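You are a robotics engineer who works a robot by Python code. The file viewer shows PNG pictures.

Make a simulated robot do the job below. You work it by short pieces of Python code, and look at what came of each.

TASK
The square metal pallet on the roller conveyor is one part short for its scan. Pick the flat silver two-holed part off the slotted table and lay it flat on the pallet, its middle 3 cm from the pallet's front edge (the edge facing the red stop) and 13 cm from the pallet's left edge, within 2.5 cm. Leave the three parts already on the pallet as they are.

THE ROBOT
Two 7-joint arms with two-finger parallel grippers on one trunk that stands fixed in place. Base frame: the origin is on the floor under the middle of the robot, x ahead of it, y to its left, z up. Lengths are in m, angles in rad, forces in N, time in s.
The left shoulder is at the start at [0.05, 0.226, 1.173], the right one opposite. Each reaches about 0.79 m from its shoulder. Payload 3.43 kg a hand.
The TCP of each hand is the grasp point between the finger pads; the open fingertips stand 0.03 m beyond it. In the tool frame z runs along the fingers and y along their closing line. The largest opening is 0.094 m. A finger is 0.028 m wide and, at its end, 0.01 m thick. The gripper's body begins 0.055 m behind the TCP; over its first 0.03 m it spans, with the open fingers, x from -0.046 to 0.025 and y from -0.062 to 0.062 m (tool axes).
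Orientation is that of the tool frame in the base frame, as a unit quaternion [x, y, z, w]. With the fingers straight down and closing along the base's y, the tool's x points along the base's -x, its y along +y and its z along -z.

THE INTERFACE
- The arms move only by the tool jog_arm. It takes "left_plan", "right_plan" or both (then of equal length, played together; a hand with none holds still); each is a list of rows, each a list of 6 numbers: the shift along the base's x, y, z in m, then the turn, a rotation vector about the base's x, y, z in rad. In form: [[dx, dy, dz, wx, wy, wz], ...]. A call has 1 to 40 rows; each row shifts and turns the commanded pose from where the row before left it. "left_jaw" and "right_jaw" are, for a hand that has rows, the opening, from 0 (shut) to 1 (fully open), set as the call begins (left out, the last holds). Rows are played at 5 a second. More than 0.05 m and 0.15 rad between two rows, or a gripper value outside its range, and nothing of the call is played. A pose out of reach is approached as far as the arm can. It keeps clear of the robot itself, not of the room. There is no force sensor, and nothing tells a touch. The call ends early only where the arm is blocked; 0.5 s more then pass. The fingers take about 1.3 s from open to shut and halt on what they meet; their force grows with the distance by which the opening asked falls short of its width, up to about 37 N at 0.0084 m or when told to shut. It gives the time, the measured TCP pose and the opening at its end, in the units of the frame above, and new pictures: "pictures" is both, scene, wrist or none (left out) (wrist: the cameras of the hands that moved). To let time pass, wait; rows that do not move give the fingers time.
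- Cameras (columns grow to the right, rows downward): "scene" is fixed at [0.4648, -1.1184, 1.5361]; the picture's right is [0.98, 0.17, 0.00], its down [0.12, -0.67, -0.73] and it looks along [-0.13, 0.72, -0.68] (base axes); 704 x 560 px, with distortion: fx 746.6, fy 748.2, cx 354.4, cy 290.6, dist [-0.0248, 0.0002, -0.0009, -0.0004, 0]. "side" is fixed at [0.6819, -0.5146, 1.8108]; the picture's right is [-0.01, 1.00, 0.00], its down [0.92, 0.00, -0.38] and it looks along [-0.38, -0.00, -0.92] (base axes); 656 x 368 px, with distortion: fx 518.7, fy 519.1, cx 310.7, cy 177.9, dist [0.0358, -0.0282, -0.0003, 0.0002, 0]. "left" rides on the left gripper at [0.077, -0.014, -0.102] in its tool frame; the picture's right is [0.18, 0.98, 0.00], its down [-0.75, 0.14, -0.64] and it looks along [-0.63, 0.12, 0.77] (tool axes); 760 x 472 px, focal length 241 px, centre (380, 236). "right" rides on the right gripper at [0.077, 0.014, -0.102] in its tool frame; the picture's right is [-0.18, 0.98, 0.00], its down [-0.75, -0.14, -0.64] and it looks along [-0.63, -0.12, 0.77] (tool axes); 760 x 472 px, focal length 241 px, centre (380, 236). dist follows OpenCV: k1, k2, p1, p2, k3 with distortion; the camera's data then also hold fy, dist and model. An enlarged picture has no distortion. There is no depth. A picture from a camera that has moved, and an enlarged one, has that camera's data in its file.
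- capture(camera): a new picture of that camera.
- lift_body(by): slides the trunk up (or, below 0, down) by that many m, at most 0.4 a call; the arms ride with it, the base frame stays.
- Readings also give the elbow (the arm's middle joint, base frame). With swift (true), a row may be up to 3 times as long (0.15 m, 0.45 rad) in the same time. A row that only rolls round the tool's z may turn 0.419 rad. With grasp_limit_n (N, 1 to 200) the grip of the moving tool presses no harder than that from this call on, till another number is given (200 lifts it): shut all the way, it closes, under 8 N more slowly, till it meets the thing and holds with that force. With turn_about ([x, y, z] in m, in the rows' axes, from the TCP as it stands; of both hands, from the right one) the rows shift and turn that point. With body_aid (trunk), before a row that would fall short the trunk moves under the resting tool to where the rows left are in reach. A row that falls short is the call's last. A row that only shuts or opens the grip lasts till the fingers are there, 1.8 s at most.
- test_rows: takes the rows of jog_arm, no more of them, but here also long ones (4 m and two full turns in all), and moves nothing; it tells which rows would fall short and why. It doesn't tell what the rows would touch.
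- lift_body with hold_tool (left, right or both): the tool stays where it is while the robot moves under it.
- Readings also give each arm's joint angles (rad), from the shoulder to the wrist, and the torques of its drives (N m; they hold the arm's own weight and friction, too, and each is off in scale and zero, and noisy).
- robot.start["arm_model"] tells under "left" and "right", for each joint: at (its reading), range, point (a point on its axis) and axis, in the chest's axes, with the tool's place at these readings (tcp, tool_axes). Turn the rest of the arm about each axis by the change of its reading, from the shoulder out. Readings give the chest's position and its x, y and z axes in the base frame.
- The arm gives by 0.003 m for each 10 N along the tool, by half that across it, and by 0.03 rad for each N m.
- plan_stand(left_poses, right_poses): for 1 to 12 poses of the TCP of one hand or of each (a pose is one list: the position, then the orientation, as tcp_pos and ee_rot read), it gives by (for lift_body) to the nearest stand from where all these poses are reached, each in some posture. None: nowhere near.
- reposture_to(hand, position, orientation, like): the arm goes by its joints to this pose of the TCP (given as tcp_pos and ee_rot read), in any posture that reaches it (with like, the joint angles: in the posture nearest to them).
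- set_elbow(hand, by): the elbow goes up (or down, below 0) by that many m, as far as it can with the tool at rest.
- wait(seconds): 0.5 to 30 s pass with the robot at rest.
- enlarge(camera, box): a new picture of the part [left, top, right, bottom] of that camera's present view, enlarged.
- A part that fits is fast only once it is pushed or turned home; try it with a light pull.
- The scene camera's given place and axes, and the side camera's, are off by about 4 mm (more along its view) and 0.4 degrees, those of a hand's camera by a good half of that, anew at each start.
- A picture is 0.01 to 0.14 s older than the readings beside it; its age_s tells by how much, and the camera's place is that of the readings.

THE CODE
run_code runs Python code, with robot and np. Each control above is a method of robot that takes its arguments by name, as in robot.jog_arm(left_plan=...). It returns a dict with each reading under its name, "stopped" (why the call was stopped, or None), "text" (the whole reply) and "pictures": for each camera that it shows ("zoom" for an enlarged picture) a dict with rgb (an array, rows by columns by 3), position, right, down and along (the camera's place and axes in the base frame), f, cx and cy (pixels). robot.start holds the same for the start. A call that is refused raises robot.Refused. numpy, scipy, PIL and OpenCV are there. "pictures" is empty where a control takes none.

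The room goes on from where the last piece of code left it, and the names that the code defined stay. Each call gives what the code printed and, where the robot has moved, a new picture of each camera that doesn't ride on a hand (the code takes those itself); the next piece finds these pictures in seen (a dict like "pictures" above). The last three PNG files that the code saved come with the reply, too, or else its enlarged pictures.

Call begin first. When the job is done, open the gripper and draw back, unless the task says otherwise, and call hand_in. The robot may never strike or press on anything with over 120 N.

Request:
begin()

```text
The code runs in /workdir/runs/start0.
t: 0.0
left_tcp_pos: [0.4028, -0.0733, 1.1936]
left_ee_rot: [-0.001, 1.0, 0.0, -0.001]
left_gripper_width: 0.0942
left_joint angles: [2.072, -0.016, -1.518, 1.25, -1.103, 1.759, -1.817]
left_joint torques: [17.16, 2.17, 4.77, -2.21, -0.04, 0.09, 0.02]
left_elbow: [0.3158, 0.2005, 1.3208]
right_tcp_pos: [0.3029, -0.3871, 1.1796]
right_ee_rot: [0.0, 1.0, 0.0, 0.001]
right_gripper_width: 0.0941
right_joint angles: [0.129, 1.869, 0.374, 1.993, -1.072, 1.881, -2.602]
right_joint torques: [5.03, 8.37, 5.48, -2.18, 0.02, 0.04, -0.01]
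right_elbow: [0.0576, -0.5171, 1.2696]
trunk travel left (down, up): [-0.2, 0.067]
chest position: [0.0005, 0.0003, 1.1734]
chest axes: [[1.0, 0.0, 0.0], [0.0, 1.0, 0.0], [0.0, 0.0, 1.0]]
at 0 s; pictures: scene, side
```

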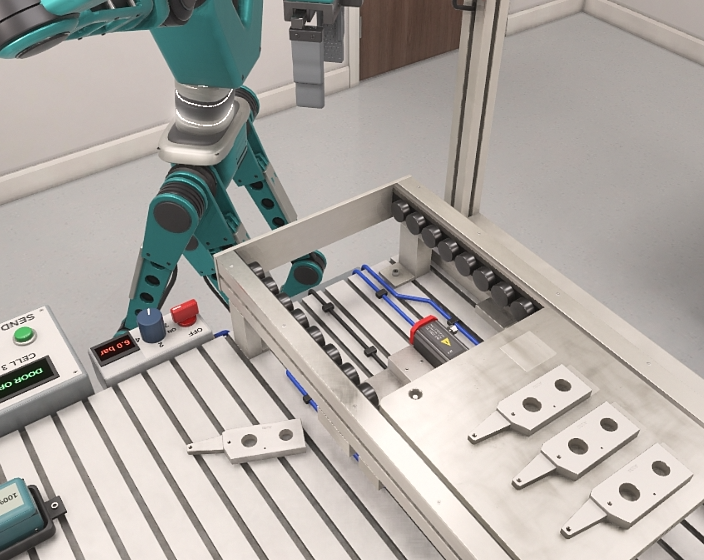

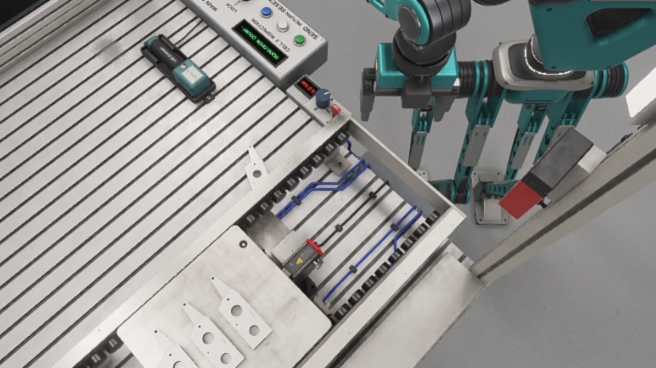

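```python
from PIL import Image
import cv2
S=robot.start
print(S.keys())
for k,v in S['pictures'].items():
    print(k,{a:(b if a!='rgb' else b.shape) for a,b in v.items()})
print(S['arm_model'])
def save(p,name,scale=1):
    im=Image.fromarray(p['rgb'] if isinstance(p,dict) else p)
    if scale!=1: im=im.resize((int(im.width*scale),int(im.height*scale)),Image.LANCZOS)
    im.save(name)
z1=robot.enlarge(camera='scene',box=[160,380,340,500])['pictures']['zoom']
print({a:(b if a!='rgb' else b.shape) for a,b in z1.items()})
save(z1,'z1.png')
z2=robot.enlarge(camera='scene',box=[340,280,704,560])['pictures']['zoom']; save(z2,'z2.png')
z3=robot.enlarge(camera='side',box=[100,120,380,368])['pictures']['zoom']; save(z3,'z3.png')
```

```text
dict_keys(['stopped', 'text', 't', 'left_tcp_pos', 'left_ee_rot', 'left_gripper_width', 'left_joint angles', 'left_joint torques', 'left_elbow', 'right_tcp_pos', 'right_ee_rot', 'right_gripper_width', 'right_joint angles', 'right_joint torques', 'right_elbow', 'trunk travel left (down, up)', 'chest position', 'chest axes', 'pictures', 'arm_model'])
scene {'position': array([ 0.4648, -1.1184,  1.5361]), 'right': array([0.9847, 0.1742, 0.    ]), 'down': array([ 0.1186, -0.6702, -0.7326]), 'along': array([-0.1276,  0.7214, -0.6806]), 'f': 746.6, 'cx': 354.4, 'cy': 290.6, 'fy': 748.2, 'dist': array([-0.0248,  0.0002, -0.0009, -0.0004,  0.    ]), 'model': 'radial', 'age_s': 0.024, 'rgb': (560, 704, 3)}
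right {'position': array([ 0.2266, -0.3722,  1.2814]), 'right': array([1.836e-01, 9.830e-01, 3.000e-04]), 'down': array([ 0.753 , -0.1408,  0.6429]), 'along': array([ 0.632 , -0.1178, -0.766 ]), 'f': 241.3, 'cx': 380.0, 'cy': 236.0, 'age_s': 0.039, 'rgb': (472, 760, 3)}
left {'position': array([ 0.3258, -0.0889,  1.2953]), 'right': array([-1.837e-01,  9.830e-01, -8.000e-04]), 'down': array([0.7536, 0.1414, 0.6419]), 'along': array([ 0.6312,  0.1173, -0.7667]), 'f': 241.3, 'cx': 380.0, 'cy': 236.0, 'age_s': 0.033, 'rgb': (472, 760, 3)}
side {'position': array([ 0.6819, -0.5146,  1.8108]), 'right': array([-0.0051,  1.    ,  0.    ]), 'down': array([ 0.923 ,  0.0047, -0.3847]), 'along': array([-0.3847, -0.002 , -0.9231]), 'f': 518.7, 'cx': 310.7, 'cy': 177.9, 'fy': 519.1, 'dist': array([ 0.0358, -0.0282, -0.0003,  0.0002,  0.    ]), 'model': 'radial', 'age_s': 0.04, 'rgb': (368, 656, 3)}
{'left': {'at': [2.07171, -0.01518, -1.51913, 1.24948, -1.10252, 1.75877, -1.81689], 'range': [[-1.15192, 2.96706], [-0.40143, 2.56563], [-2.56563, 2.56563], [0.03491, 2.51327], [-2.86234, 2.86234], [-2.00713, 2.00713], [-3.00197, 3.00197]], 'point': [[0.05, 0.1612, 0.0], [0.05, 0.2256, 0.0], [0.1299, 0.2242, 0.0438], [0.3157, 0.2011, 0.1466], [0.3552, 0.1175, 0.1732], [0.4034, -0.0729, 0.2107], [0.4034, -0.0729, 0.1557]], 'axis': [[0.0, -1.0, 0.0], [-0.4802, 0.0, 0.8771], [-0.877, 0.0151, -0.4802], [0.4789, -0.0516, -0.8764], [-0.2409, 0.9522, -0.1877], [0.9694, 0.2453, 0.0003], [-0.0005, 0.0009, 1.0]], 'slides': [False, False, False, False, False, False, False], 'tcp': [0.4035, -0.073, 0.0207], 'tool_axes': [[-1.0, -0.0017, -0.0005], [-0.0017, 1.0, -0.0009], [0.0005, -0.0009, -1.0]]}, 'right': {'at': [0.12915, 1.8689, 0.3735, 1.99247, -1.07093, 1.88129, -2.60263], 'range': [[-1.15192, 2.96706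], [-0.40143, 2.56563], [-2.56563, 2.56563], [0.03491, 2.51327], [-2.86234, 2.86234], [-2.00713, 2.00713], [-3.00197, 3.00197]], 'point': [[0.05, -0.1612, 0.0], [0.05, -0.2256, 0.0], [0.0466, -0.3127, 0.0266], [0.0561, -0.5139, 0.0978], [0.1394, -0.4844, 0.1357], [0.3028, -0.3867, 0.1968], [0.3028, -0.3867, 0.1418]], 'axis': [[0.0, -1.0, 0.0], [-0.9917, 0.0, -0.1287], [-0.0378, -0.9559, 0.2913], [-0.4764, 0.2735, 0.8356], [0.817, 0.489, 0.3057], [-0.5136, 0.8581, 0.0001], [0.0002, 0.0002, -1.0]], 'slides': [False, False, False, False, False, False, False], 'tcp': [0.3028, -0.3867, 0.0068], 'tool_axes': [[-1.0, -0.0004, -0.0002], [-0.0004, 1.0, 0.0002], [0.0002, 0.0002, -1.0]]}}
{'position': array([ 0.4648, -1.1184,  1.5361]), 'right': array([0.9847, 0.1742, 0.    ]), 'down': array([ 0.1186, -0.6702, -0.7326]), 'along': array([-0.1276,  0.7214, -0.6806]), 'f': 2909.1, 'cx': 760.1, 'cy': -301.3, 'age_s': 0.024, 'rgb': (563, 704, 3)}
at 0 s; pictures: z1.png, z2.png, z3.png
```

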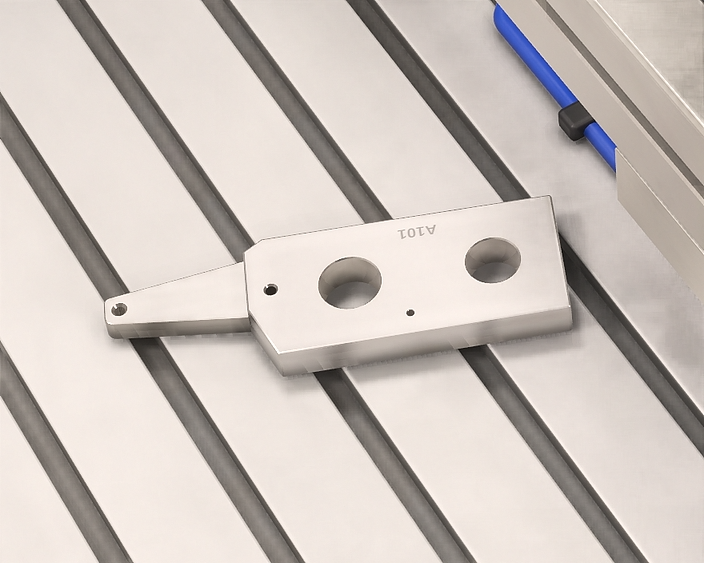

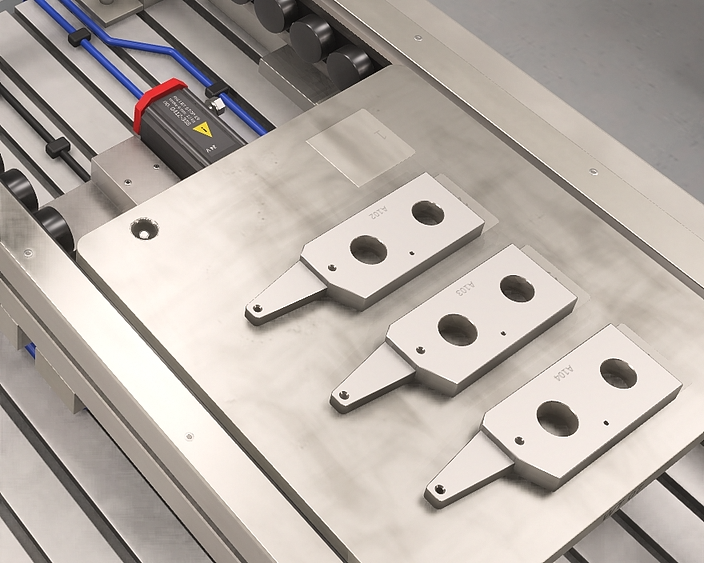

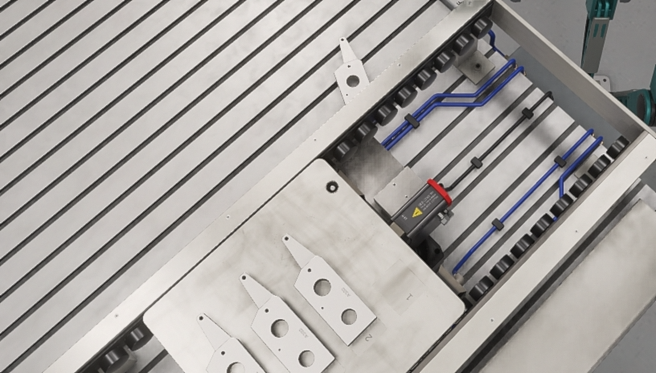

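```python
save(S['pictures']['left'],'l.png',1.5); save(S['pictures']['right'],'r.png',1.5)
z4=robot.enlarge(camera='side',box=[190,210,350,368])['pictures']['zoom']; save(z4,'z4.png',1.5)
```

```text
at 0 s; pictures: l.png, r.png, z4.png
```

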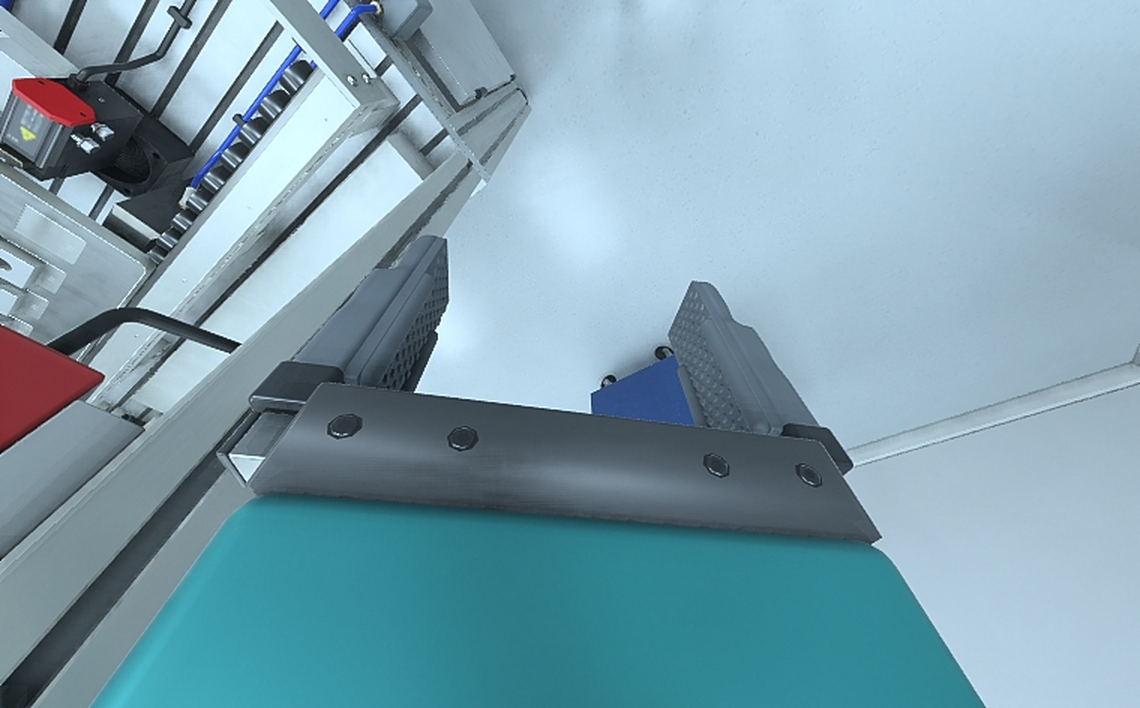

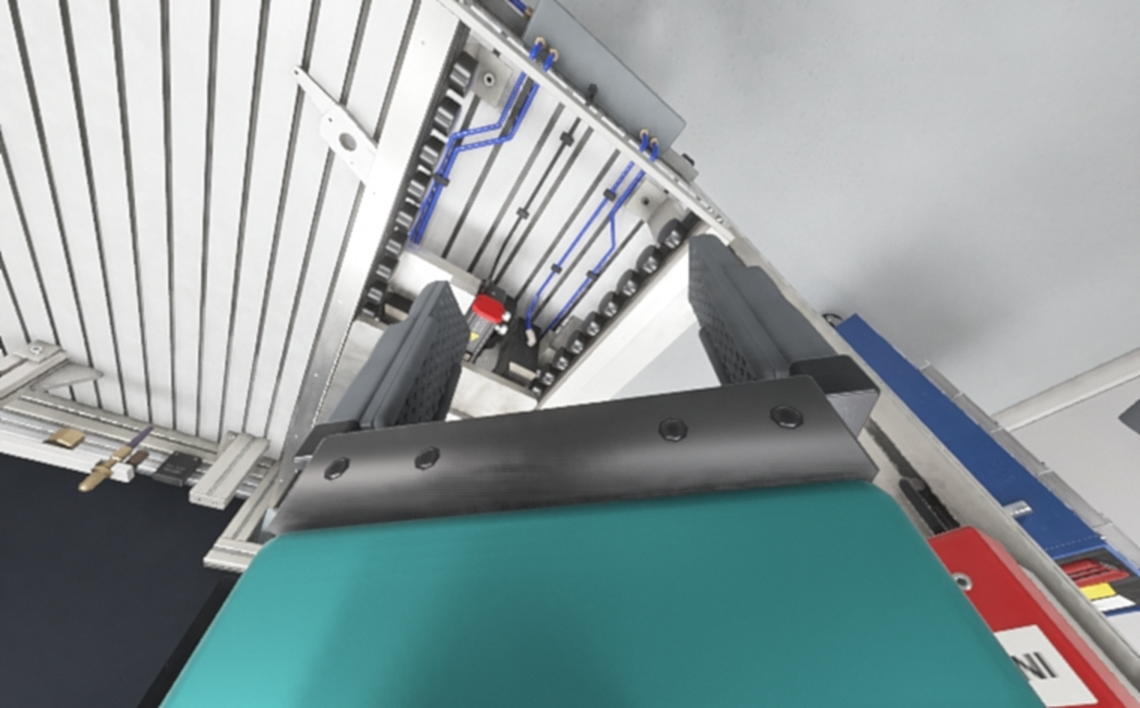

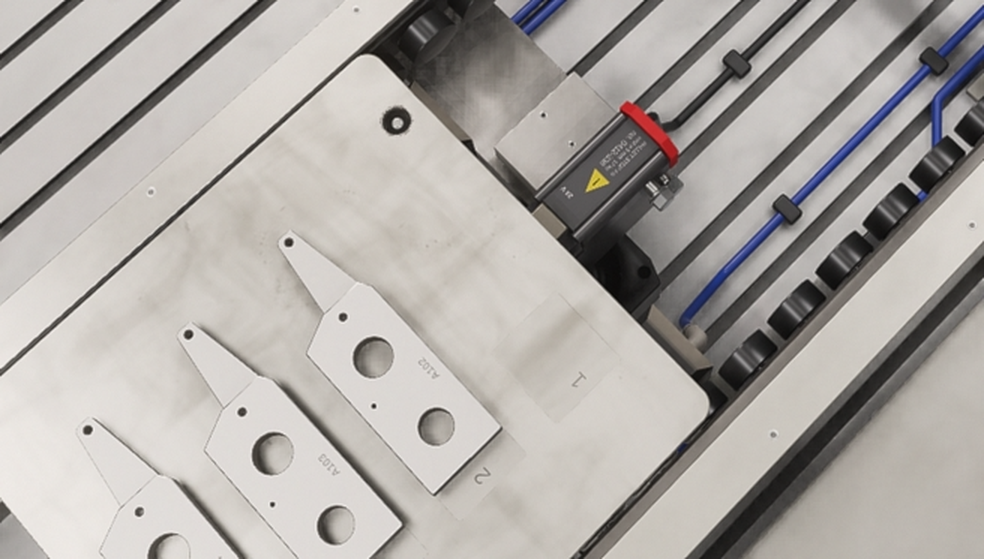

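```python
def ray(p,u,v):
    if 'dist' in p and p['dist'] is not None:
        K=np.array([[p['f'],0,p['cx']],[0,p.get('fy',p['f']),p['cy']],[0,0,1]])
        x,y=cv2.undistortPoints(np.array([[[u,v]]],float),K,np.array(p['dist'],float))[0,0]
    else:
        x=(u-p['cx'])/p['f']; y=(v-p['cy'])/p.get('fy',p['f'])
    d=x*np.array(p['right'])+y*np.array(p['down'])+np.array(p['along'])
    return np.array(p['position']),d/np.linalg.norm(d)
def tri(*obs):
    A=np.zeros((3,3));b=np.zeros(3);R=[]
    for p,u,v in obs:
        o,d=ray(p,u,v);M=np.eye(3)-np.outer(d,d);A+=M;b+=M@o;R.append((o,M))
    X=np.linalg.solve(A,b)
    return X.round(4),[round(float(np.linalg.norm(M@(X-o))),4) for o,M in R]
def onz(p,u,v,z):
    o,d=ray(p,u,v);return (o+d*(z-o[2])/d[2]).round(4)
def proj(p,X):
    d=np.array(X)-np.array(p['position'])
    x=d@p['right']/(d@p['along']);y=d@p['down']/(d@p['along'])
    if 'dist' in p and p['dist'] is not None:
        k1,k2,p1,p2,k3=p['dist'];r2=x*x+y*y;s=1+k1*r2+k2*r2*r2+k3*r2**3
        x,y=x*s+2*p1*x*y+p2*(r2+2*x*x),y*s+p1*(r2+2*y*y)+2*p2*x*y
    return np.array([p['cx']+p['f']*x,p['cy']+p.get('fy',p['f'])*y])
print('tip holes')
print(tri((z2,257,308),(z4,289/1.5,242/1.5)))
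print(tri((z2,343,395),(z4,189/1.5,334/1.5)))
print(tri((z2,440,489),(z4,88/1.5,430/1.5)))
print('big holes')
print(tri((z2,368,249),(z4,373/1.5,357/1.5)))
print(tri((z2,428,213),(z4,436/1.5,426/1.5)))
print(tri((z2,457,329),(z4,272/1.5,453/1.5)))
print(tri((z2,517,288),(z4,336/1.5,525/1.5)))
print('corners');print(tri((z2,426,172),(z4,501/1.5,428/1.5)),tri((z2,485,222),(z4,434/1.5,492/1.5)))
print('pallet hole',tri((z2,145,228),(z4,397/1.5,121/1.5)))
print('rail screws',tri((z2,29,253),(z4,357/1.5,9/1.5)),tri((z2,190,437),(z4,151/1.5,191/1.5)))
print('rail screws',tri((z2,419,37),(z4,972/1.5,225/1.5)),tri((z2,594,172),(z4,773/1.5,434/1.5)))
z5=robot.enlarge(camera='side',box=[210,130,310,200])['pictures']['zoom']; save(z5,'z5.png',1.5)
z6=robot.enlarge(camera='scene',box=[460,400,704,560])['pictures']['zoom']; save(z6,'z6.png',1.5)
z7=robot.enlarge(camera='scene',box=[360,280,600,440])['pictures']['zoom']; save(z7,'z7.png',1.5)
```

```text
tip holes
(array([ 0.5036, -0.6776,  0.9508]), [0.0008, 0.0008])
(array([ 0.5463, -0.7203,  0.9503]), [0.0006, 0.0006])
(array([ 0.5894, -0.7617,  0.9502]), [0.0001, 0.0001])
big holes
(array([ 0.5569, -0.6345,  0.9559]), [0.0006, 0.0006])
(array([ 0.5874, -0.6047,  0.9559]), [0.0002, 0.0002])
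(array([ 0.5993, -0.677 ,  0.9561]), [0.0003, 0.0003])
(array([ 0.6297, -0.6465,  0.9562]), [0.0001, 0.0001])
corners
(array([ 0.5877, -0.5755,  0.9555]), [0.0006, 0.0006]) (array([ 0.6161, -0.6046,  0.9549]), [0.0005, 0.0005])
pallet hole (array([ 0.443 , -0.6312,  0.944 ]), [0.0012, 0.0012])
rail screws (array([ 0.3846, -0.6549,  0.9396]), [0.0011, 0.0011]) (array([ 0.4773, -0.748 ,  0.9386]), [0.0005, 0.0005])
rail screws (array([ 0.5441, -0.379 ,  0.9146]), [0.0611, 0.0611]) (array([ 0.6408, -0.4804,  0.9111]), [0.0622, 0.0622])
at 0 s; pictures: z5.png, z6.png, z7.png
```

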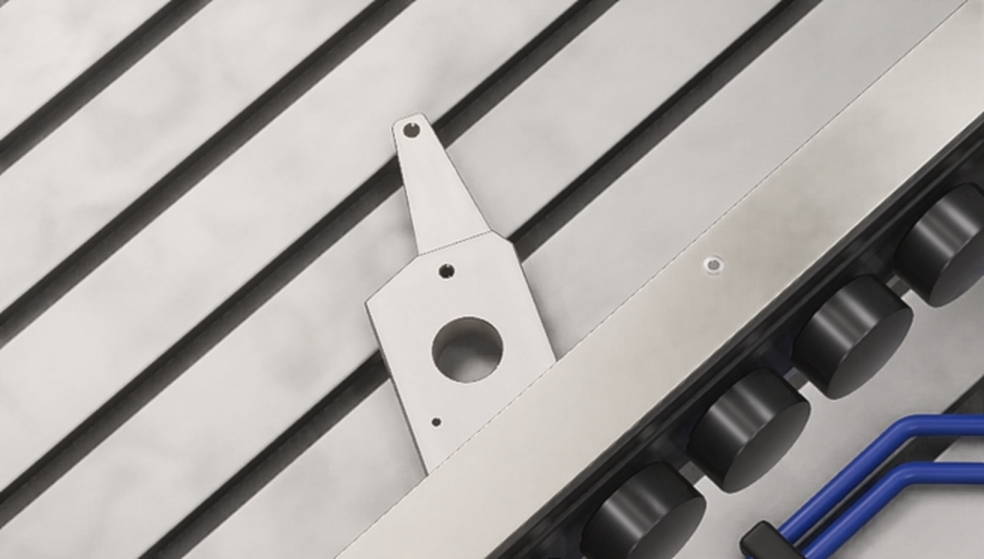

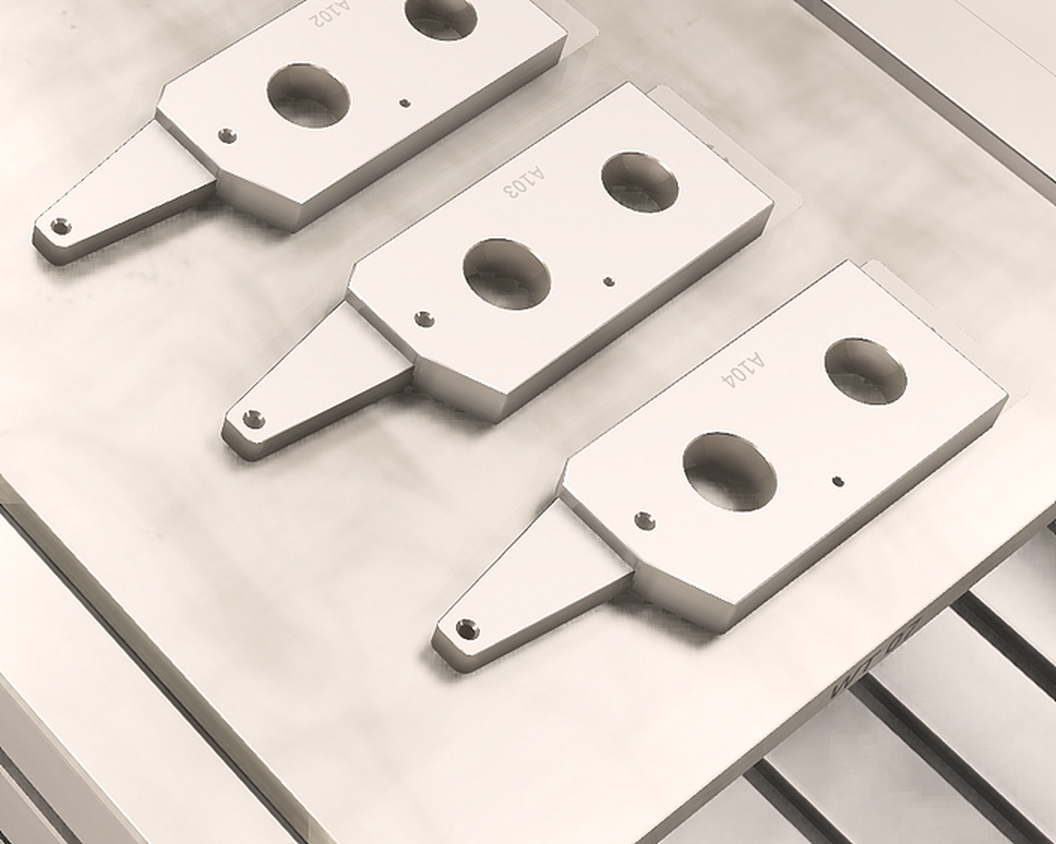

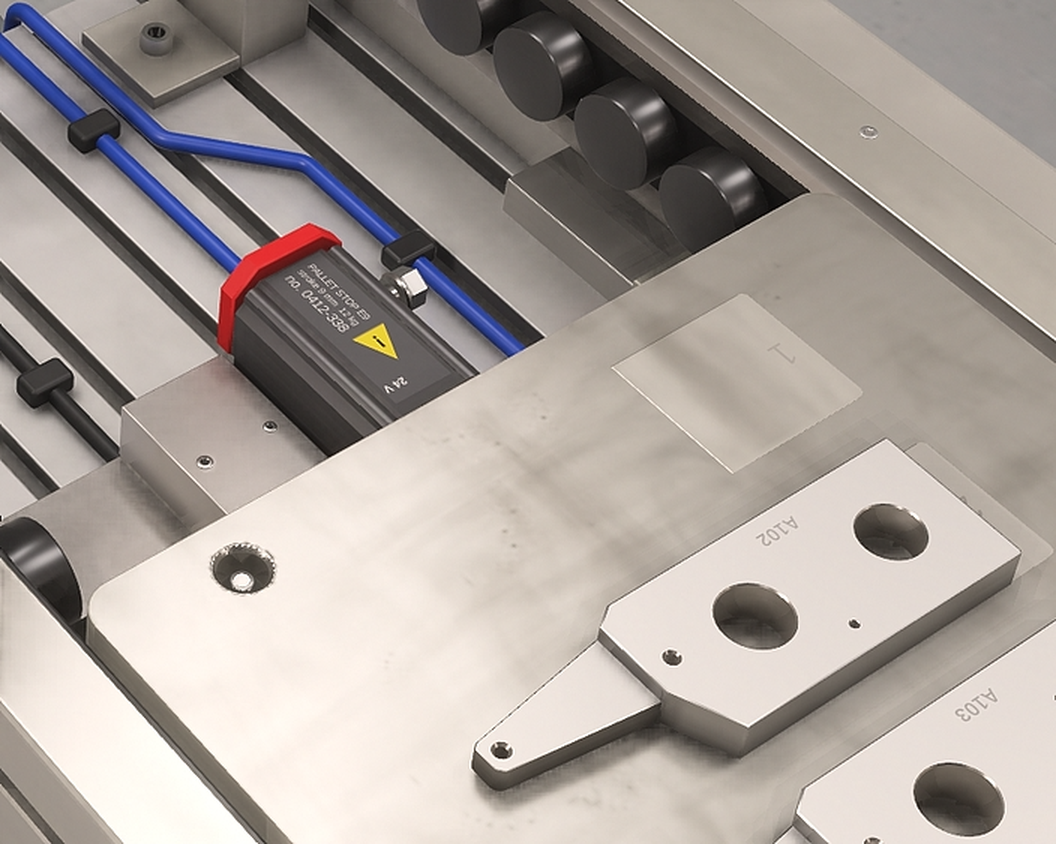

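```python
print('tiphole',tri((z1,119,309),(z5,412/1.5,130/1.5)))
print('small',tri((z1,270,289),(z5,446.5/1.5,271/1.5)))
print('big',tri((z1,349.5,282),(z5,468/1.5,349.5/1.5)))
print('tiny',tri((z1,410,312.5),(z5,436.5/1.5,422/1.5)))
print('corner',tri((z1,279,352),(z5,366/1.5,304/1.5)),tri((z1,264,238),(z5,512/1.5,244/1.5)))
print('screw L',tri((z7,869/1.5,132/1.5),(z4,773/1.5,434/1.5)))
zp=0.9445
fe=[onz(z7,u/1.5,v/1.5,zp) for u,v in [(110,582),(400,417),(790,200)]]
le=[onz(z7,u/1.5,v/1.5,zp) for u,v in [(840,200),(1050,345)]]
re=[onz(z7,u/1.5,v/1.5,zp) for u,v in [(92,622),(292,842)]]
be=[onz(z6,u/1.5,v/1.5,zp) for u,v in [(638,842),(1050,505)]]
print(fe,le,re,be)
print([onz(z4,u/1.5,v/1.5,zp) for u,v in [(385,63),(706,395),(706,420),(568,558),(355,58),(2,376)]])
z8=robot.enlarge(camera='scene',box=[200,160,560,440])['pictures']['zoom']; save(z8,'z8.png',1.5)
z9=robot.enlarge(camera='side',box=[400,60,656,320])['pictures']['zoom']; save(z9,'z9.png',1.5)
z10=robot.enlarge(camera='scene',box=[270,0,560,240])['pictures']['zoom']; save(z10,'z10.png',1.5)
```

```text
tiphole (array([ 0.189 , -0.647 ,  0.8094]), [0.0026, 0.0026])
small (array([ 0.2327, -0.6352,  0.814 ]), [0.0024, 0.0024])
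big (array([ 0.2552, -0.6285,  0.8139]), [0.0023, 0.0023])
tiny (array([ 0.2758, -0.6357,  0.8137]), [0.0021, 0.0021])
corner (array([ 0.2419, -0.6559,  0.8135]), [0.0026, 0.0026]) (array([ 0.2255, -0.6182,  0.8151]), [0.0022, 0.0022])
screw L (array([ 0.5885, -0.4531,  0.942 ]), [0.0003, 0.0003])
[array([ 0.4119, -0.6409,  0.9445]), array([ 0.4736, -0.5784,  0.9445]), array([ 0.567 , -0.4856,  0.9445])] [array([ 0.5797, -0.4833,  0.9445]), array([ 0.63  , -0.5265,  0.9445])] [array([ 0.4095, -0.6532,  0.9445]), array([ 0.4606, -0.7045,  0.9445])] [array([ 0.6213, -0.7983,  0.9445]), array([ 0.7115, -0.708 ,  0.9445])]
[array([ 0.4152, -0.6389,  0.9445]), array([ 0.5721, -0.4835,  0.9445]), array([ 0.5831, -0.4836,  0.9445]), array([ 0.6423, -0.545 ,  0.9445]), array([ 0.4127, -0.6537,  0.9445]), array([ 0.5653, -0.8056,  0.9445])]
at 0 s; pictures: z8.png, z9.png, z10.png
```

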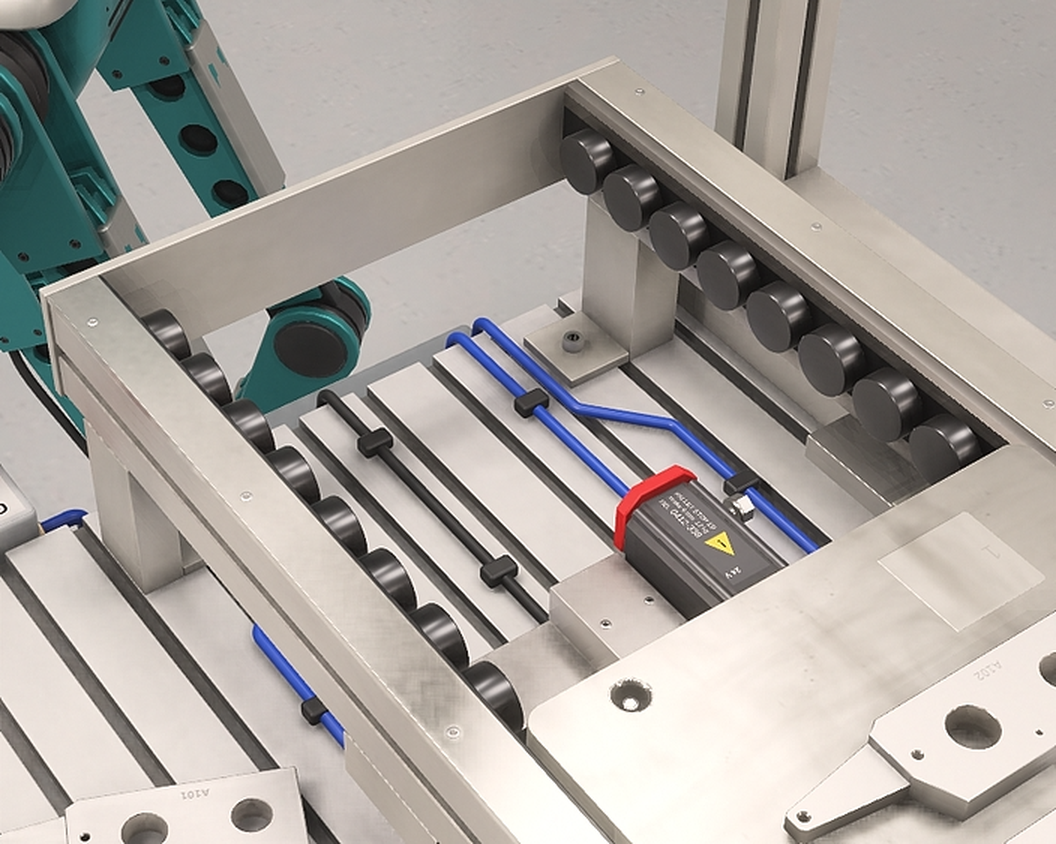

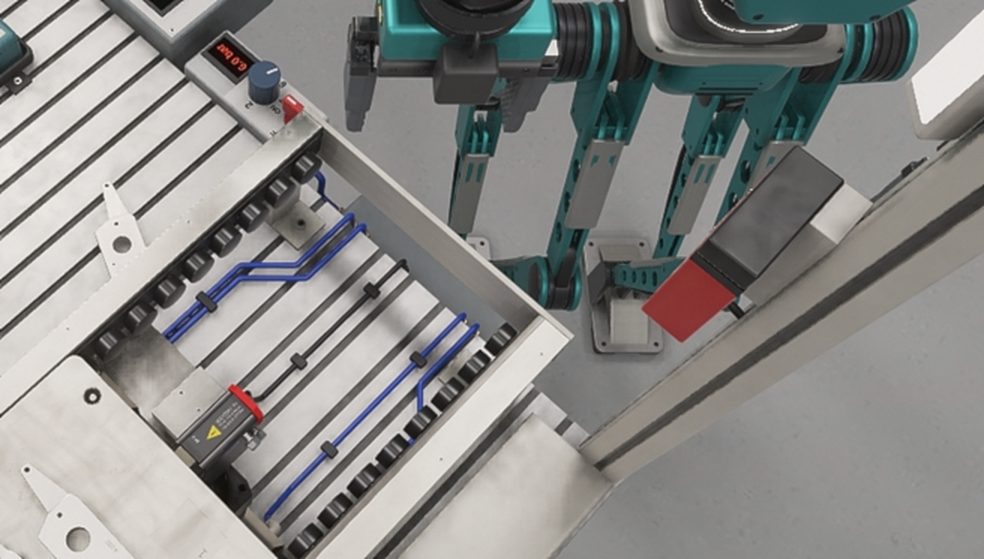

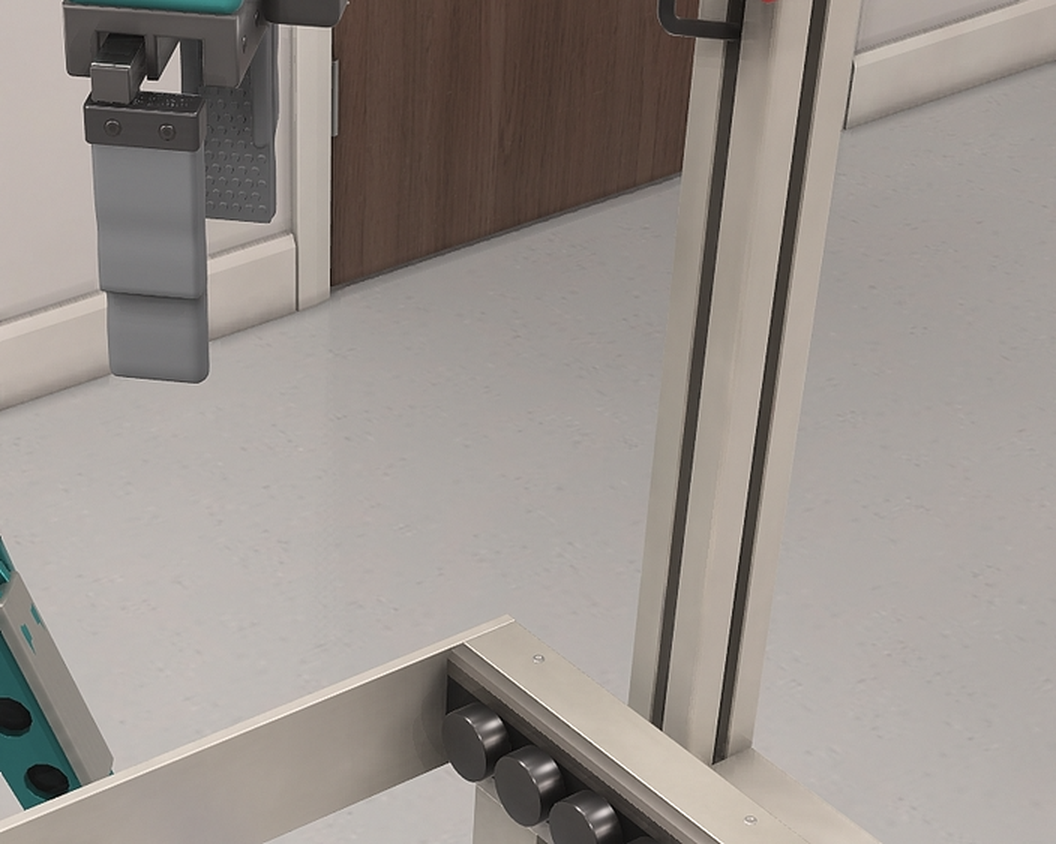

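```python
def projN(p,X):
    d=X-np.array(p['position'])
    w=d@p['along']
    x=d@p['right']/w;y=d@p['down']/w
    if 'dist' in p and p['dist'] is not None:
        k1,k2,p1,p2,k3=p['dist'];r2=x*x+y*y;s=1+k1*r2+k2*r2*r2+k3*r2**3
        x,y=x*s+2*p1*x*y+p2*(r2+2*x*x),y*s+p1*(r2+2*y*y)+2*p2*x*y
    return p['cx']+p['f']*x,p['cy']+p.get('fy',p['f'])*y
ang=np.radians(44.9)
A=np.array([np.cos(ang),np.sin(ang),0]);B=np.array([np.sin(ang),-np.cos(ang),0]);FL=np.array([0.5765,-0.478,0])
def P2B(l,f,z): return FL-A*l+B*f+np.array([0,0,z])
def B2P(X): 
    d=np.array(X)-FL; return np.array([-d@A,d@B,X[2]]).round(4)
def rect(p,z,l0=-0.04,l1=0.28,f0=-0.04,f1=0.28,s=3000,grid=0.02):
    W=int((l1-l0)*s);H=int((f1-f0)*s)
    l,f=np.meshgrid(l0+np.arange(W)/s,f1-np.arange(H)/s)
    X=FL-l[...,None]*A+f[...,None]*B+np.array([0,0,z])
    u,v=projN(p,X)
    im=cv2.remap(p['rgb'],u.astype(np.float32),v.astype(np.float32),cv2.INTER_CUBIC)
    if grid:
        for g in np.arange(np.ceil(l0/grid)*grid,l1,grid):
            x=int(round((g-l0)*s));im[::4,min(x,W-1)]=(255,0,0);cv2.putText(im,'%d'%round(g*100),(x+2,12),0,0.45,(255,0,0),1)
        for g in np.arange(np.ceil(f0/grid)*grid,f1,grid):
            y=int(round((f1-g)*s));im[min(y,H-1),::4]=(255,0,0);cv2.putText(im,'%d'%round(g*100),(2,y-2),0,0.45,(255,0,0),1)
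    return im
zs=robot.enlarge(camera='scene',box=[360,290,704,560])['pictures']['zoom']
zd=robot.enlarge(camera='side',box=[100,200,350,368])['pictures']['zoom']
save(rect(zs,0.9445),'a.png');save(rect(zd,0.9445),'b.png')
for X in [(0.189,-0.647,0.8094),(0.2552,-0.6285,0.8139),(0.3846,-0.6549,0.9396),(0.4773,-0.748,0.9386),(0.5885,-0.4531,0.942)]: print(B2P(X))
print([ (onz(z1,u,v,0.8135),B2P(onz(z1,u,v,0.8135))) for u,v in [(551,196),(570,304),(279,352),(264,238),(492,260),(349.5,282)]])
print('rail outer edge',[B2P(onz(z5,u/1.5,v/1.5,0.94)) for u,v in [(556,360),(427,475),(960,8)]])
```

```text
[ 0.3938 -0.1538  0.8094]
[ 0.3338 -0.1202  0.8139]
[ 0.2608 -0.0102  0.9396]
[0.2609 0.1212 0.9386]
[-0.0261 -0.0092  0.942 ]
[(array([ 0.3051, -0.5855,  0.8135]), array([ 0.2681, -0.1154,  0.8135])), (array([ 0.3197, -0.6235,  0.8135]), array([ 0.2846, -0.0782,  0.8135])), (array([ 0.2392, -0.6549,  0.8135]), array([ 0.3638, -0.1128,  0.8135])), (array([ 0.2227, -0.6162,  0.8135]), array([ 0.3482, -0.1518,  0.8135])), (array([ 0.293 , -0.612 ,  0.8135]), array([ 0.2954, -0.1052,  0.8135])), (array([ 0.2528, -0.6273,  0.8135]), array([ 0.3347, -0.1227,  0.8135]))]
rail outer edge [array([ 0.268 , -0.1032,  0.94  ]), array([ 0.2678, -0.0634,  0.94  ]), array([ 0.2673, -0.2324,  0.94  ])]
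at 0 s; pictures: a.png, b.png
```

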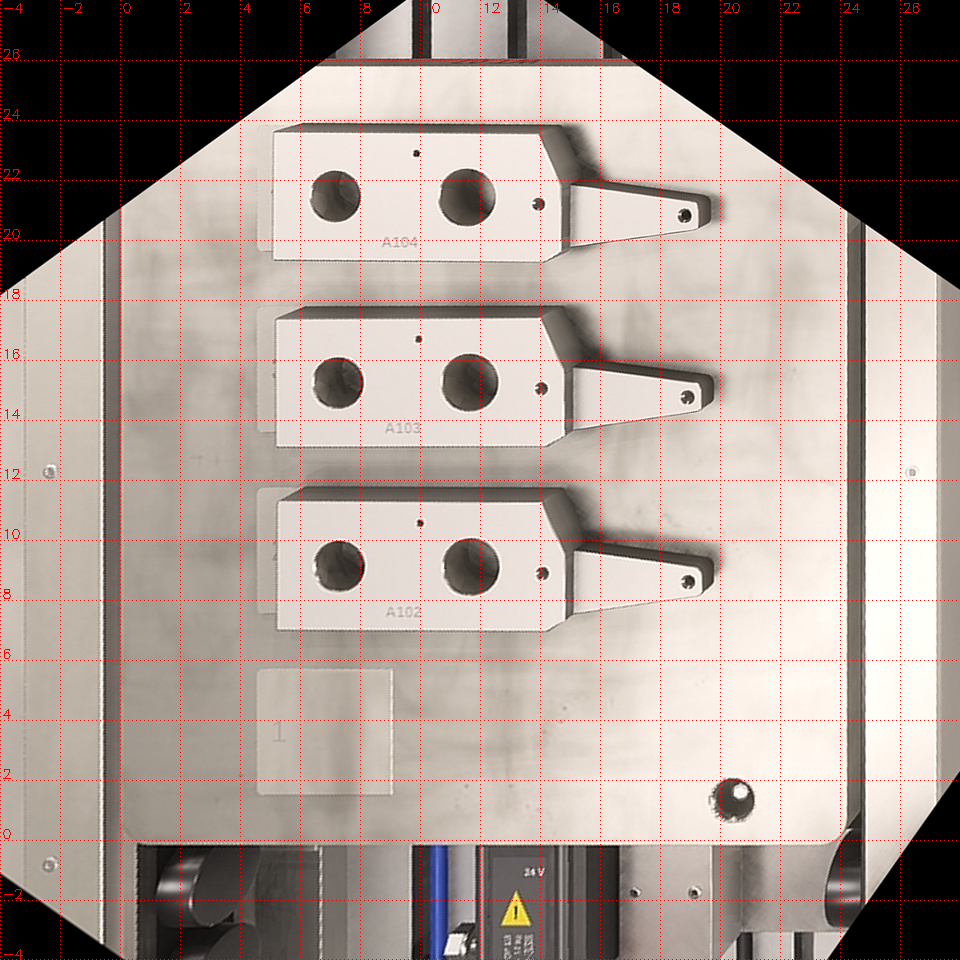

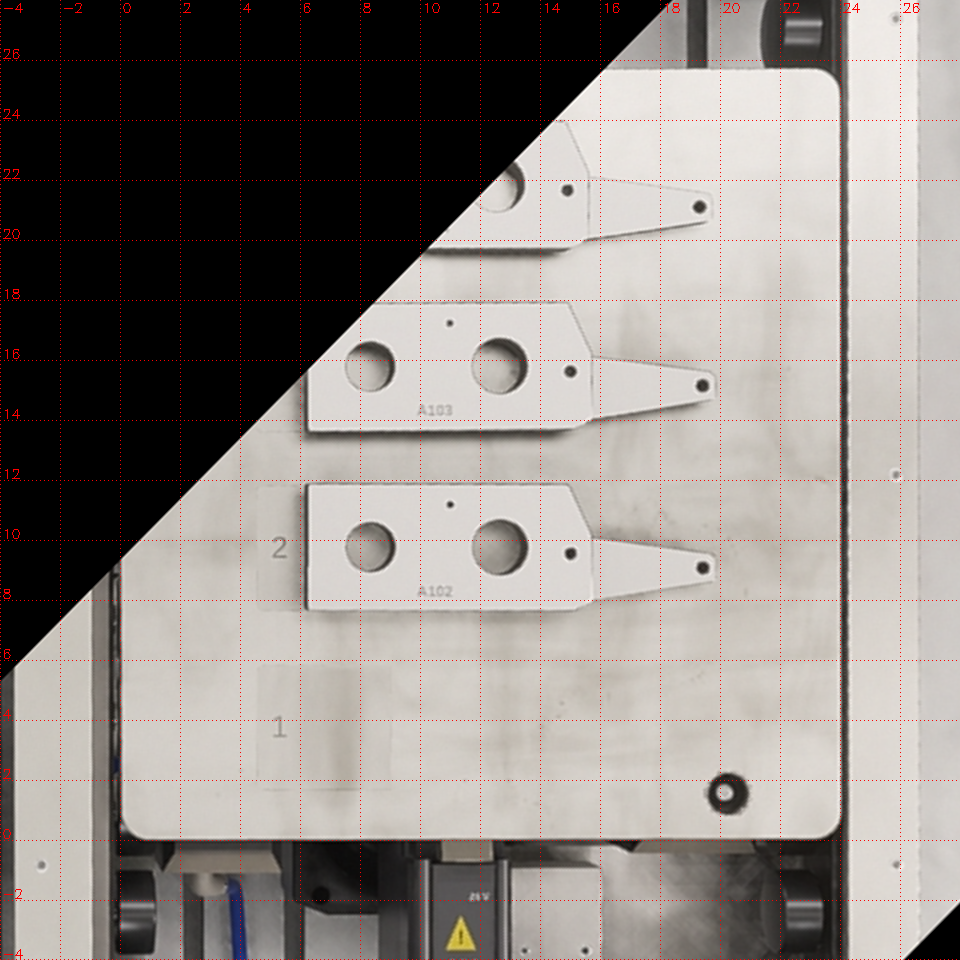

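```python
from scipy.spatial.transform import Rotation as Rot
R0=Rot.from_quat([0,1,0,0])
def ori(yaw,tilt=0):
    # tilt>0: fingers point toward +x of yawed frame (wrist leans back)
    return Rot.from_euler('z',yaw,degrees=True)*Rot.from_euler('y',-tilt,degrees=True)*R0
print(ori(0,10).as_matrix().round(3))
cmd={'p':np.array(S['right_tcp_pos']),'R':Rot.from_quat(S['right_ee_rot'])}
def rows_to(p0,Ra,p1,Rb,step=0.025,rstep=0.08):
    dp=np.array(p1)-p0;rv=(Rb*Ra.inv()).as_rotvec()
    n=max(1,int(np.ceil(max(np.linalg.norm(dp)/step,np.linalg.norm(rv)/rstep))))
    return [list(map(float,np.r_[dp/n,rv/n]))]*n
def show(r):
    Rm=Rot.from_quat(r['right_ee_rot'])
    print('t',r['t'],'stopped',r['stopped'],'pos',r['right_tcp_pos'],'rot',(Rm*R0.inv()).as_euler('ZYX',degrees=True).round(2),'w',r['right_gripper_width'])
    print('  q',r['right_joint angles'],'tau',r['right_joint torques'],'elbow',r['right_elbow'],'chest',r['chest position'])
last=S
def go(p,R,step=0.025,rstep=0.08,pictures='wrist',**kw):
    global last
    rows=rows_to(cmd['p'],cmd['R'],p,R,step,rstep)
    r=robot.jog_arm(right_plan=rows,pictures=pictures,**kw)
    if r['stopped']:
        print(r['text']);cmd['p']=np.array(r['right_tcp_pos']);cmd['R']=Rot.from_quat(r['right_ee_rot'])
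    else: cmd['p']=np.array(p,float);cmd['R']=R
    last=r;show(r);return r
way=[((0.25,-0.63,1.08),ori(20.8,6)),((0.253,-0.628,0.834),ori(20.8,6)),((0.25,-0.63,1.04),ori(20.8,6)),(P2B(0.127,0.032,1.04),ori(44.9,6)),(P2B(0.127,0.032,0.976),ori(44.9,6))]
rows=[];p,R=cmd['p'],cmd['R']
for q,Q in way:
    rows+=rows_to(p,R,q,Q,1,1);p,R=np.array(q),Q
print(robot.test_rows(right_plan=rows)['text'])
print(robot.plan_stand(right_poses=[list(map(float,np.r_[q,Q.as_quat()])) for q,Q in way])['text'])
```

```text
[[-0.985  0.     0.174]
 [ 0.     1.     0.   ]
 [-0.174  0.    -0.985]]
right hand would fall short: row 1, 2, 3, 4, 5 (row 1: joint 7 at its end (1 is at the shoulder); short by 0.173 m and 0.244 rad; another posture of the arm reaches the last pose; with body_aid the robot looks for a place from which the rows are in reach)
by: None
at 0 s; pictures: scene, side
```

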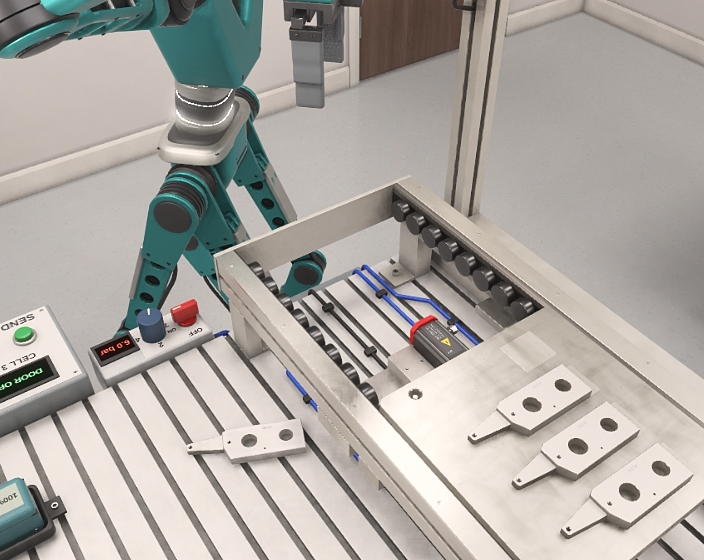

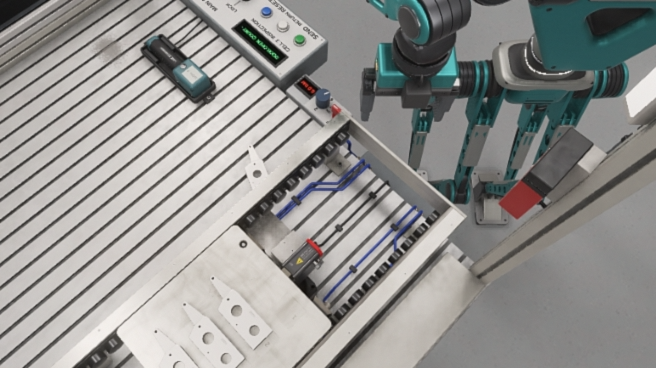

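```python
from scipy.optimize import least_squares
M=S['arm_model']['right'];at=np.array(M['at']);rng=np.array(M['range']);pts=np.array(M['point']);axs=np.array(M['axis'])
axs=axs/np.linalg.norm(axs,axis=1)[:,None]
chest=np.array(S['chest position'])
T0=np.array(M['tool_axes']).T
def fk(q,ch=None):
    ch=chest if ch is None else ch
    R=np.eye(3);t=np.zeros(3);J=[]
    for i in range(7):
        J.append(R@pts[i]+t+ch)
        Ri=Rot.from_rotvec(axs[i]*(q[i]-at[i])).as_matrix()
        t=t+R@(pts[i]-Ri@pts[i]);R=R@Ri
    return R@np.array(M['tcp'])+t+ch,R@T0,np.array(J)
def ik(p,Q,q0,w=0.002,ch=None):
    def f(q):
        a,R,_=fk(q,ch);return np.r_[a-p,0.3*(Rot.from_matrix(R)*Q.inv()).as_rotvec(),w*(q-q0)]
    s=least_squares(f,np.clip(q0,rng[:,0]+0.03,rng[:,1]-0.03),bounds=(rng[:,0]+0.02,rng[:,1]-0.02))
    return s.x,np.linalg.norm(s.fun[:6])
for j7 in (2.6,):
  q=at.copy();q[6]=j7
  for p,Q in way:
    q,e=ik(np.array(p),Q,q);print(np.round(p,3),q.round(2),round(e,4),fk(q)[2][3].round(3))
rs=np.random.default_rng(0)
for p,Q in [way[1],way[4]]:
    print(p)
    for k in range(14):
        q,e=ik(np.array(p),Q,rs.uniform(rng[:,0],rng[:,1]),w=0.0003)
        if e<0.002: print('  ',q.round(2),fk(q)[2][3].round(3))
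for p,Q in way: print(robot.plan_stand(right_poses=[list(map(float,np.r_[p,Q.as_quat()]))])['text'])
```

```text
[ 0.25 -0.63  1.08] [ 0.6   2.13 -0.86  1.53 -1.03  1.35  2.3 ] 0.0 [-0.022 -0.491  1.303]
[ 0.253 -0.628  0.834] [ 0.41  1.77 -1.21  1.45 -1.09  0.76  2.28] 0.0 [ 0.04  -0.527  1.216]
[ 0.25 -0.63  1.04] [ 0.49  2.14 -0.94  1.56 -0.95  1.18  2.26] 0.0 [-0.01  -0.49   1.312]
[ 0.509 -0.59   1.04 ] [-1.09  2.4   0.02  0.54 -0.23  1.39  1.72] 0.0002 [ 0.259 -0.43   1.259]
[ 0.509 -0.59   0.976] [-1.13  2.38  0.    0.69 -0.21  1.19  1.72] 0.0072 [ 0.258 -0.435  1.249]
(0.253, -0.628, 0.834)
   [ 2.22  0.91  2.41  1.45 -2.6  -0.56 -1.92] [ 0.199 -0.474  1.267]
   [ 1.64  0.54  2.13  1.45 -1.63 -1.07 -2.34] [ 0.303 -0.396  1.181]
   [-0.98  1.21  0.74  1.45 -1.67  1.21  2.38] [-0.021 -0.514  1.107]
   [ 0.12  0.54  1.01  1.45 -2.84  1.95  1.81] [ 0.091 -0.397  0.925]
   [2.   0.76 2.33 1.45 0.99 0.71 0.96] [ 0.246 -0.446  1.249]
   [-0.88  2.2  -0.72  1.45 -2.69 -0.54 -1.87] [ 0.19  -0.479  1.269]
   [-0.82  2.16 -0.71  1.45 -2.84 -0.52 -1.76] [ 0.176 -0.485  1.27 ]
   [-0.35  0.85  0.76  1.45  0.94 -1.67 -0.93] [-0.001 -0.462  0.989]
   [ 0.95  1.76 -1.62  1.45  1.89 -0.86 -0.81] [ 0.02  -0.528  1.194]
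   [ 2.95  1.27  2.32  1.45 -0.76  0.62  2.11] [ 0.078 -0.52   1.245]
   [-0.47  0.93  0.72  1.45 -2.07  1.57  2.27] [-0.014 -0.476  1.013]
[ 0.50912873 -0.59031256  0.976     ]
   [ 1.26  0.54  0.68  0.58 -0.41 -1.82 -1.61] [ 0.297 -0.393  1.111]
   [ 1.18  0.78 -0.12  0.58  0.51 -1.81 -1.35] [ 0.26  -0.437  1.108]
   [ 1.86  0.89 -2.55  0.58 -0.73  1.32  1.85] [ 0.246 -0.455  1.215]
   [1.44 0.44 1.27 0.58 2.04 1.68 1.39] [ 0.317 -0.371  1.145]
   [1.71 0.45 2.01 0.58 1.18 1.43 1.38] [ 0.314 -0.374  1.202]
   [ 1.17  0.72  0.08  0.58 -2.84  1.83  1.74] [ 0.268 -0.427  1.104]
by: 0.0
by: 0.0
by: 0.0
by: None
by: None
at 0 s; pictures: scene, side
```

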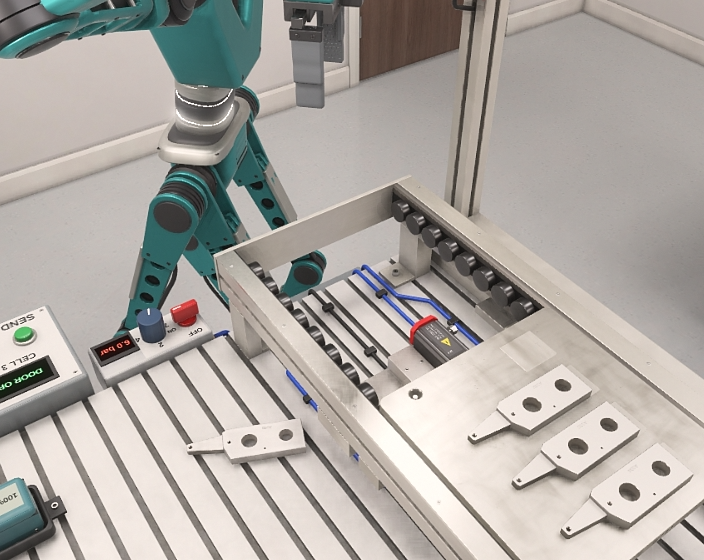

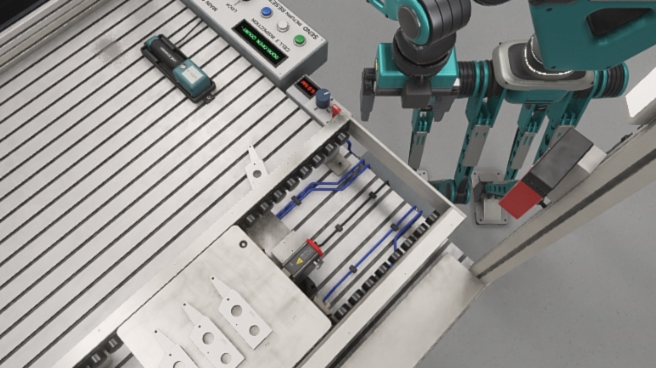

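```python
sh=chest+pts[1]
for l in (0.126,0.134):
  for yaw in (44.9,):
    for tilt in (-10,0,6,12,20,30):
      out=[]
      for z in (0.976,1.02):
        p=P2B(l,0.032,z);Q=ori(yaw,tilt)
        wz=p-0.19*Q.as_matrix()[:,2]
        out.append((round(np.linalg.norm(wz-sh),3),robot.plan_stand(right_poses=[list(map(float,np.r_[p,Q.as_quat()]))])['by']))
      print(l,yaw,tilt,out)
for q4 in (0.035,0.2,0.3,0.4,0.5,0.6,0.7,0.8):
    q=at.copy();q[3]=q4;print(q4,np.linalg.norm(fk(q)[2][5]-sh).round(4))
for f in (0.03,0.02,0.01,0.0,-0.02):
    p=P2B(0.13,f,0.976);Q=ori(44.9,6);print(f,robot.plan_stand(right_poses=[list(map(float,np.r_[p,Q.as_quat()]))])['by'])
```

```text
0.126 44.9 -10 [(np.float64(0.591), None), (np.float64(0.592), None)]
0.126 44.9 0 [(np.float64(0.586), None), (np.float64(0.587), None)]
0.126 44.9 6 [(np.float64(0.584), None), (np.float64(0.585), None)]
0.126 44.9 12 [(np.float64(0.583), None), (np.float64(0.584), None)]
0.126 44.9 20 [(np.float64(0.583), None), (np.float64(0.583), None)]
0.126 44.9 30 [(np.float64(0.584), None), (np.float64(0.583), None)]
0.134 44.9 -10 [(np.float64(0.59), None), (np.float64(0.591), None)]
0.134 44.9 0 [(np.float64(0.585), None), (np.float64(0.587), None)]
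0.134 44.9 6 [(np.float64(0.584), None), (np.float64(0.585), None)]
0.134 44.9 12 [(np.float64(0.583), None), (np.float64(0.584), None)]
0.134 44.9 20 [(np.float64(0.583), None), (np.float64(0.583), None)]
0.134 44.9 30 [(np.float64(0.584), None), (np.float64(0.583), None)]
0.035 0.5985
0.2 0.5989
0.3 0.5971
0.4 0.5939
0.5 0.5892
0.6 0.583
0.7 0.5753
0.8 0.5663
0.03 None
0.02 None
0.01 0.0
0.0 0.0
-0.02 0.0
at 0 s; pictures: scene, side
```

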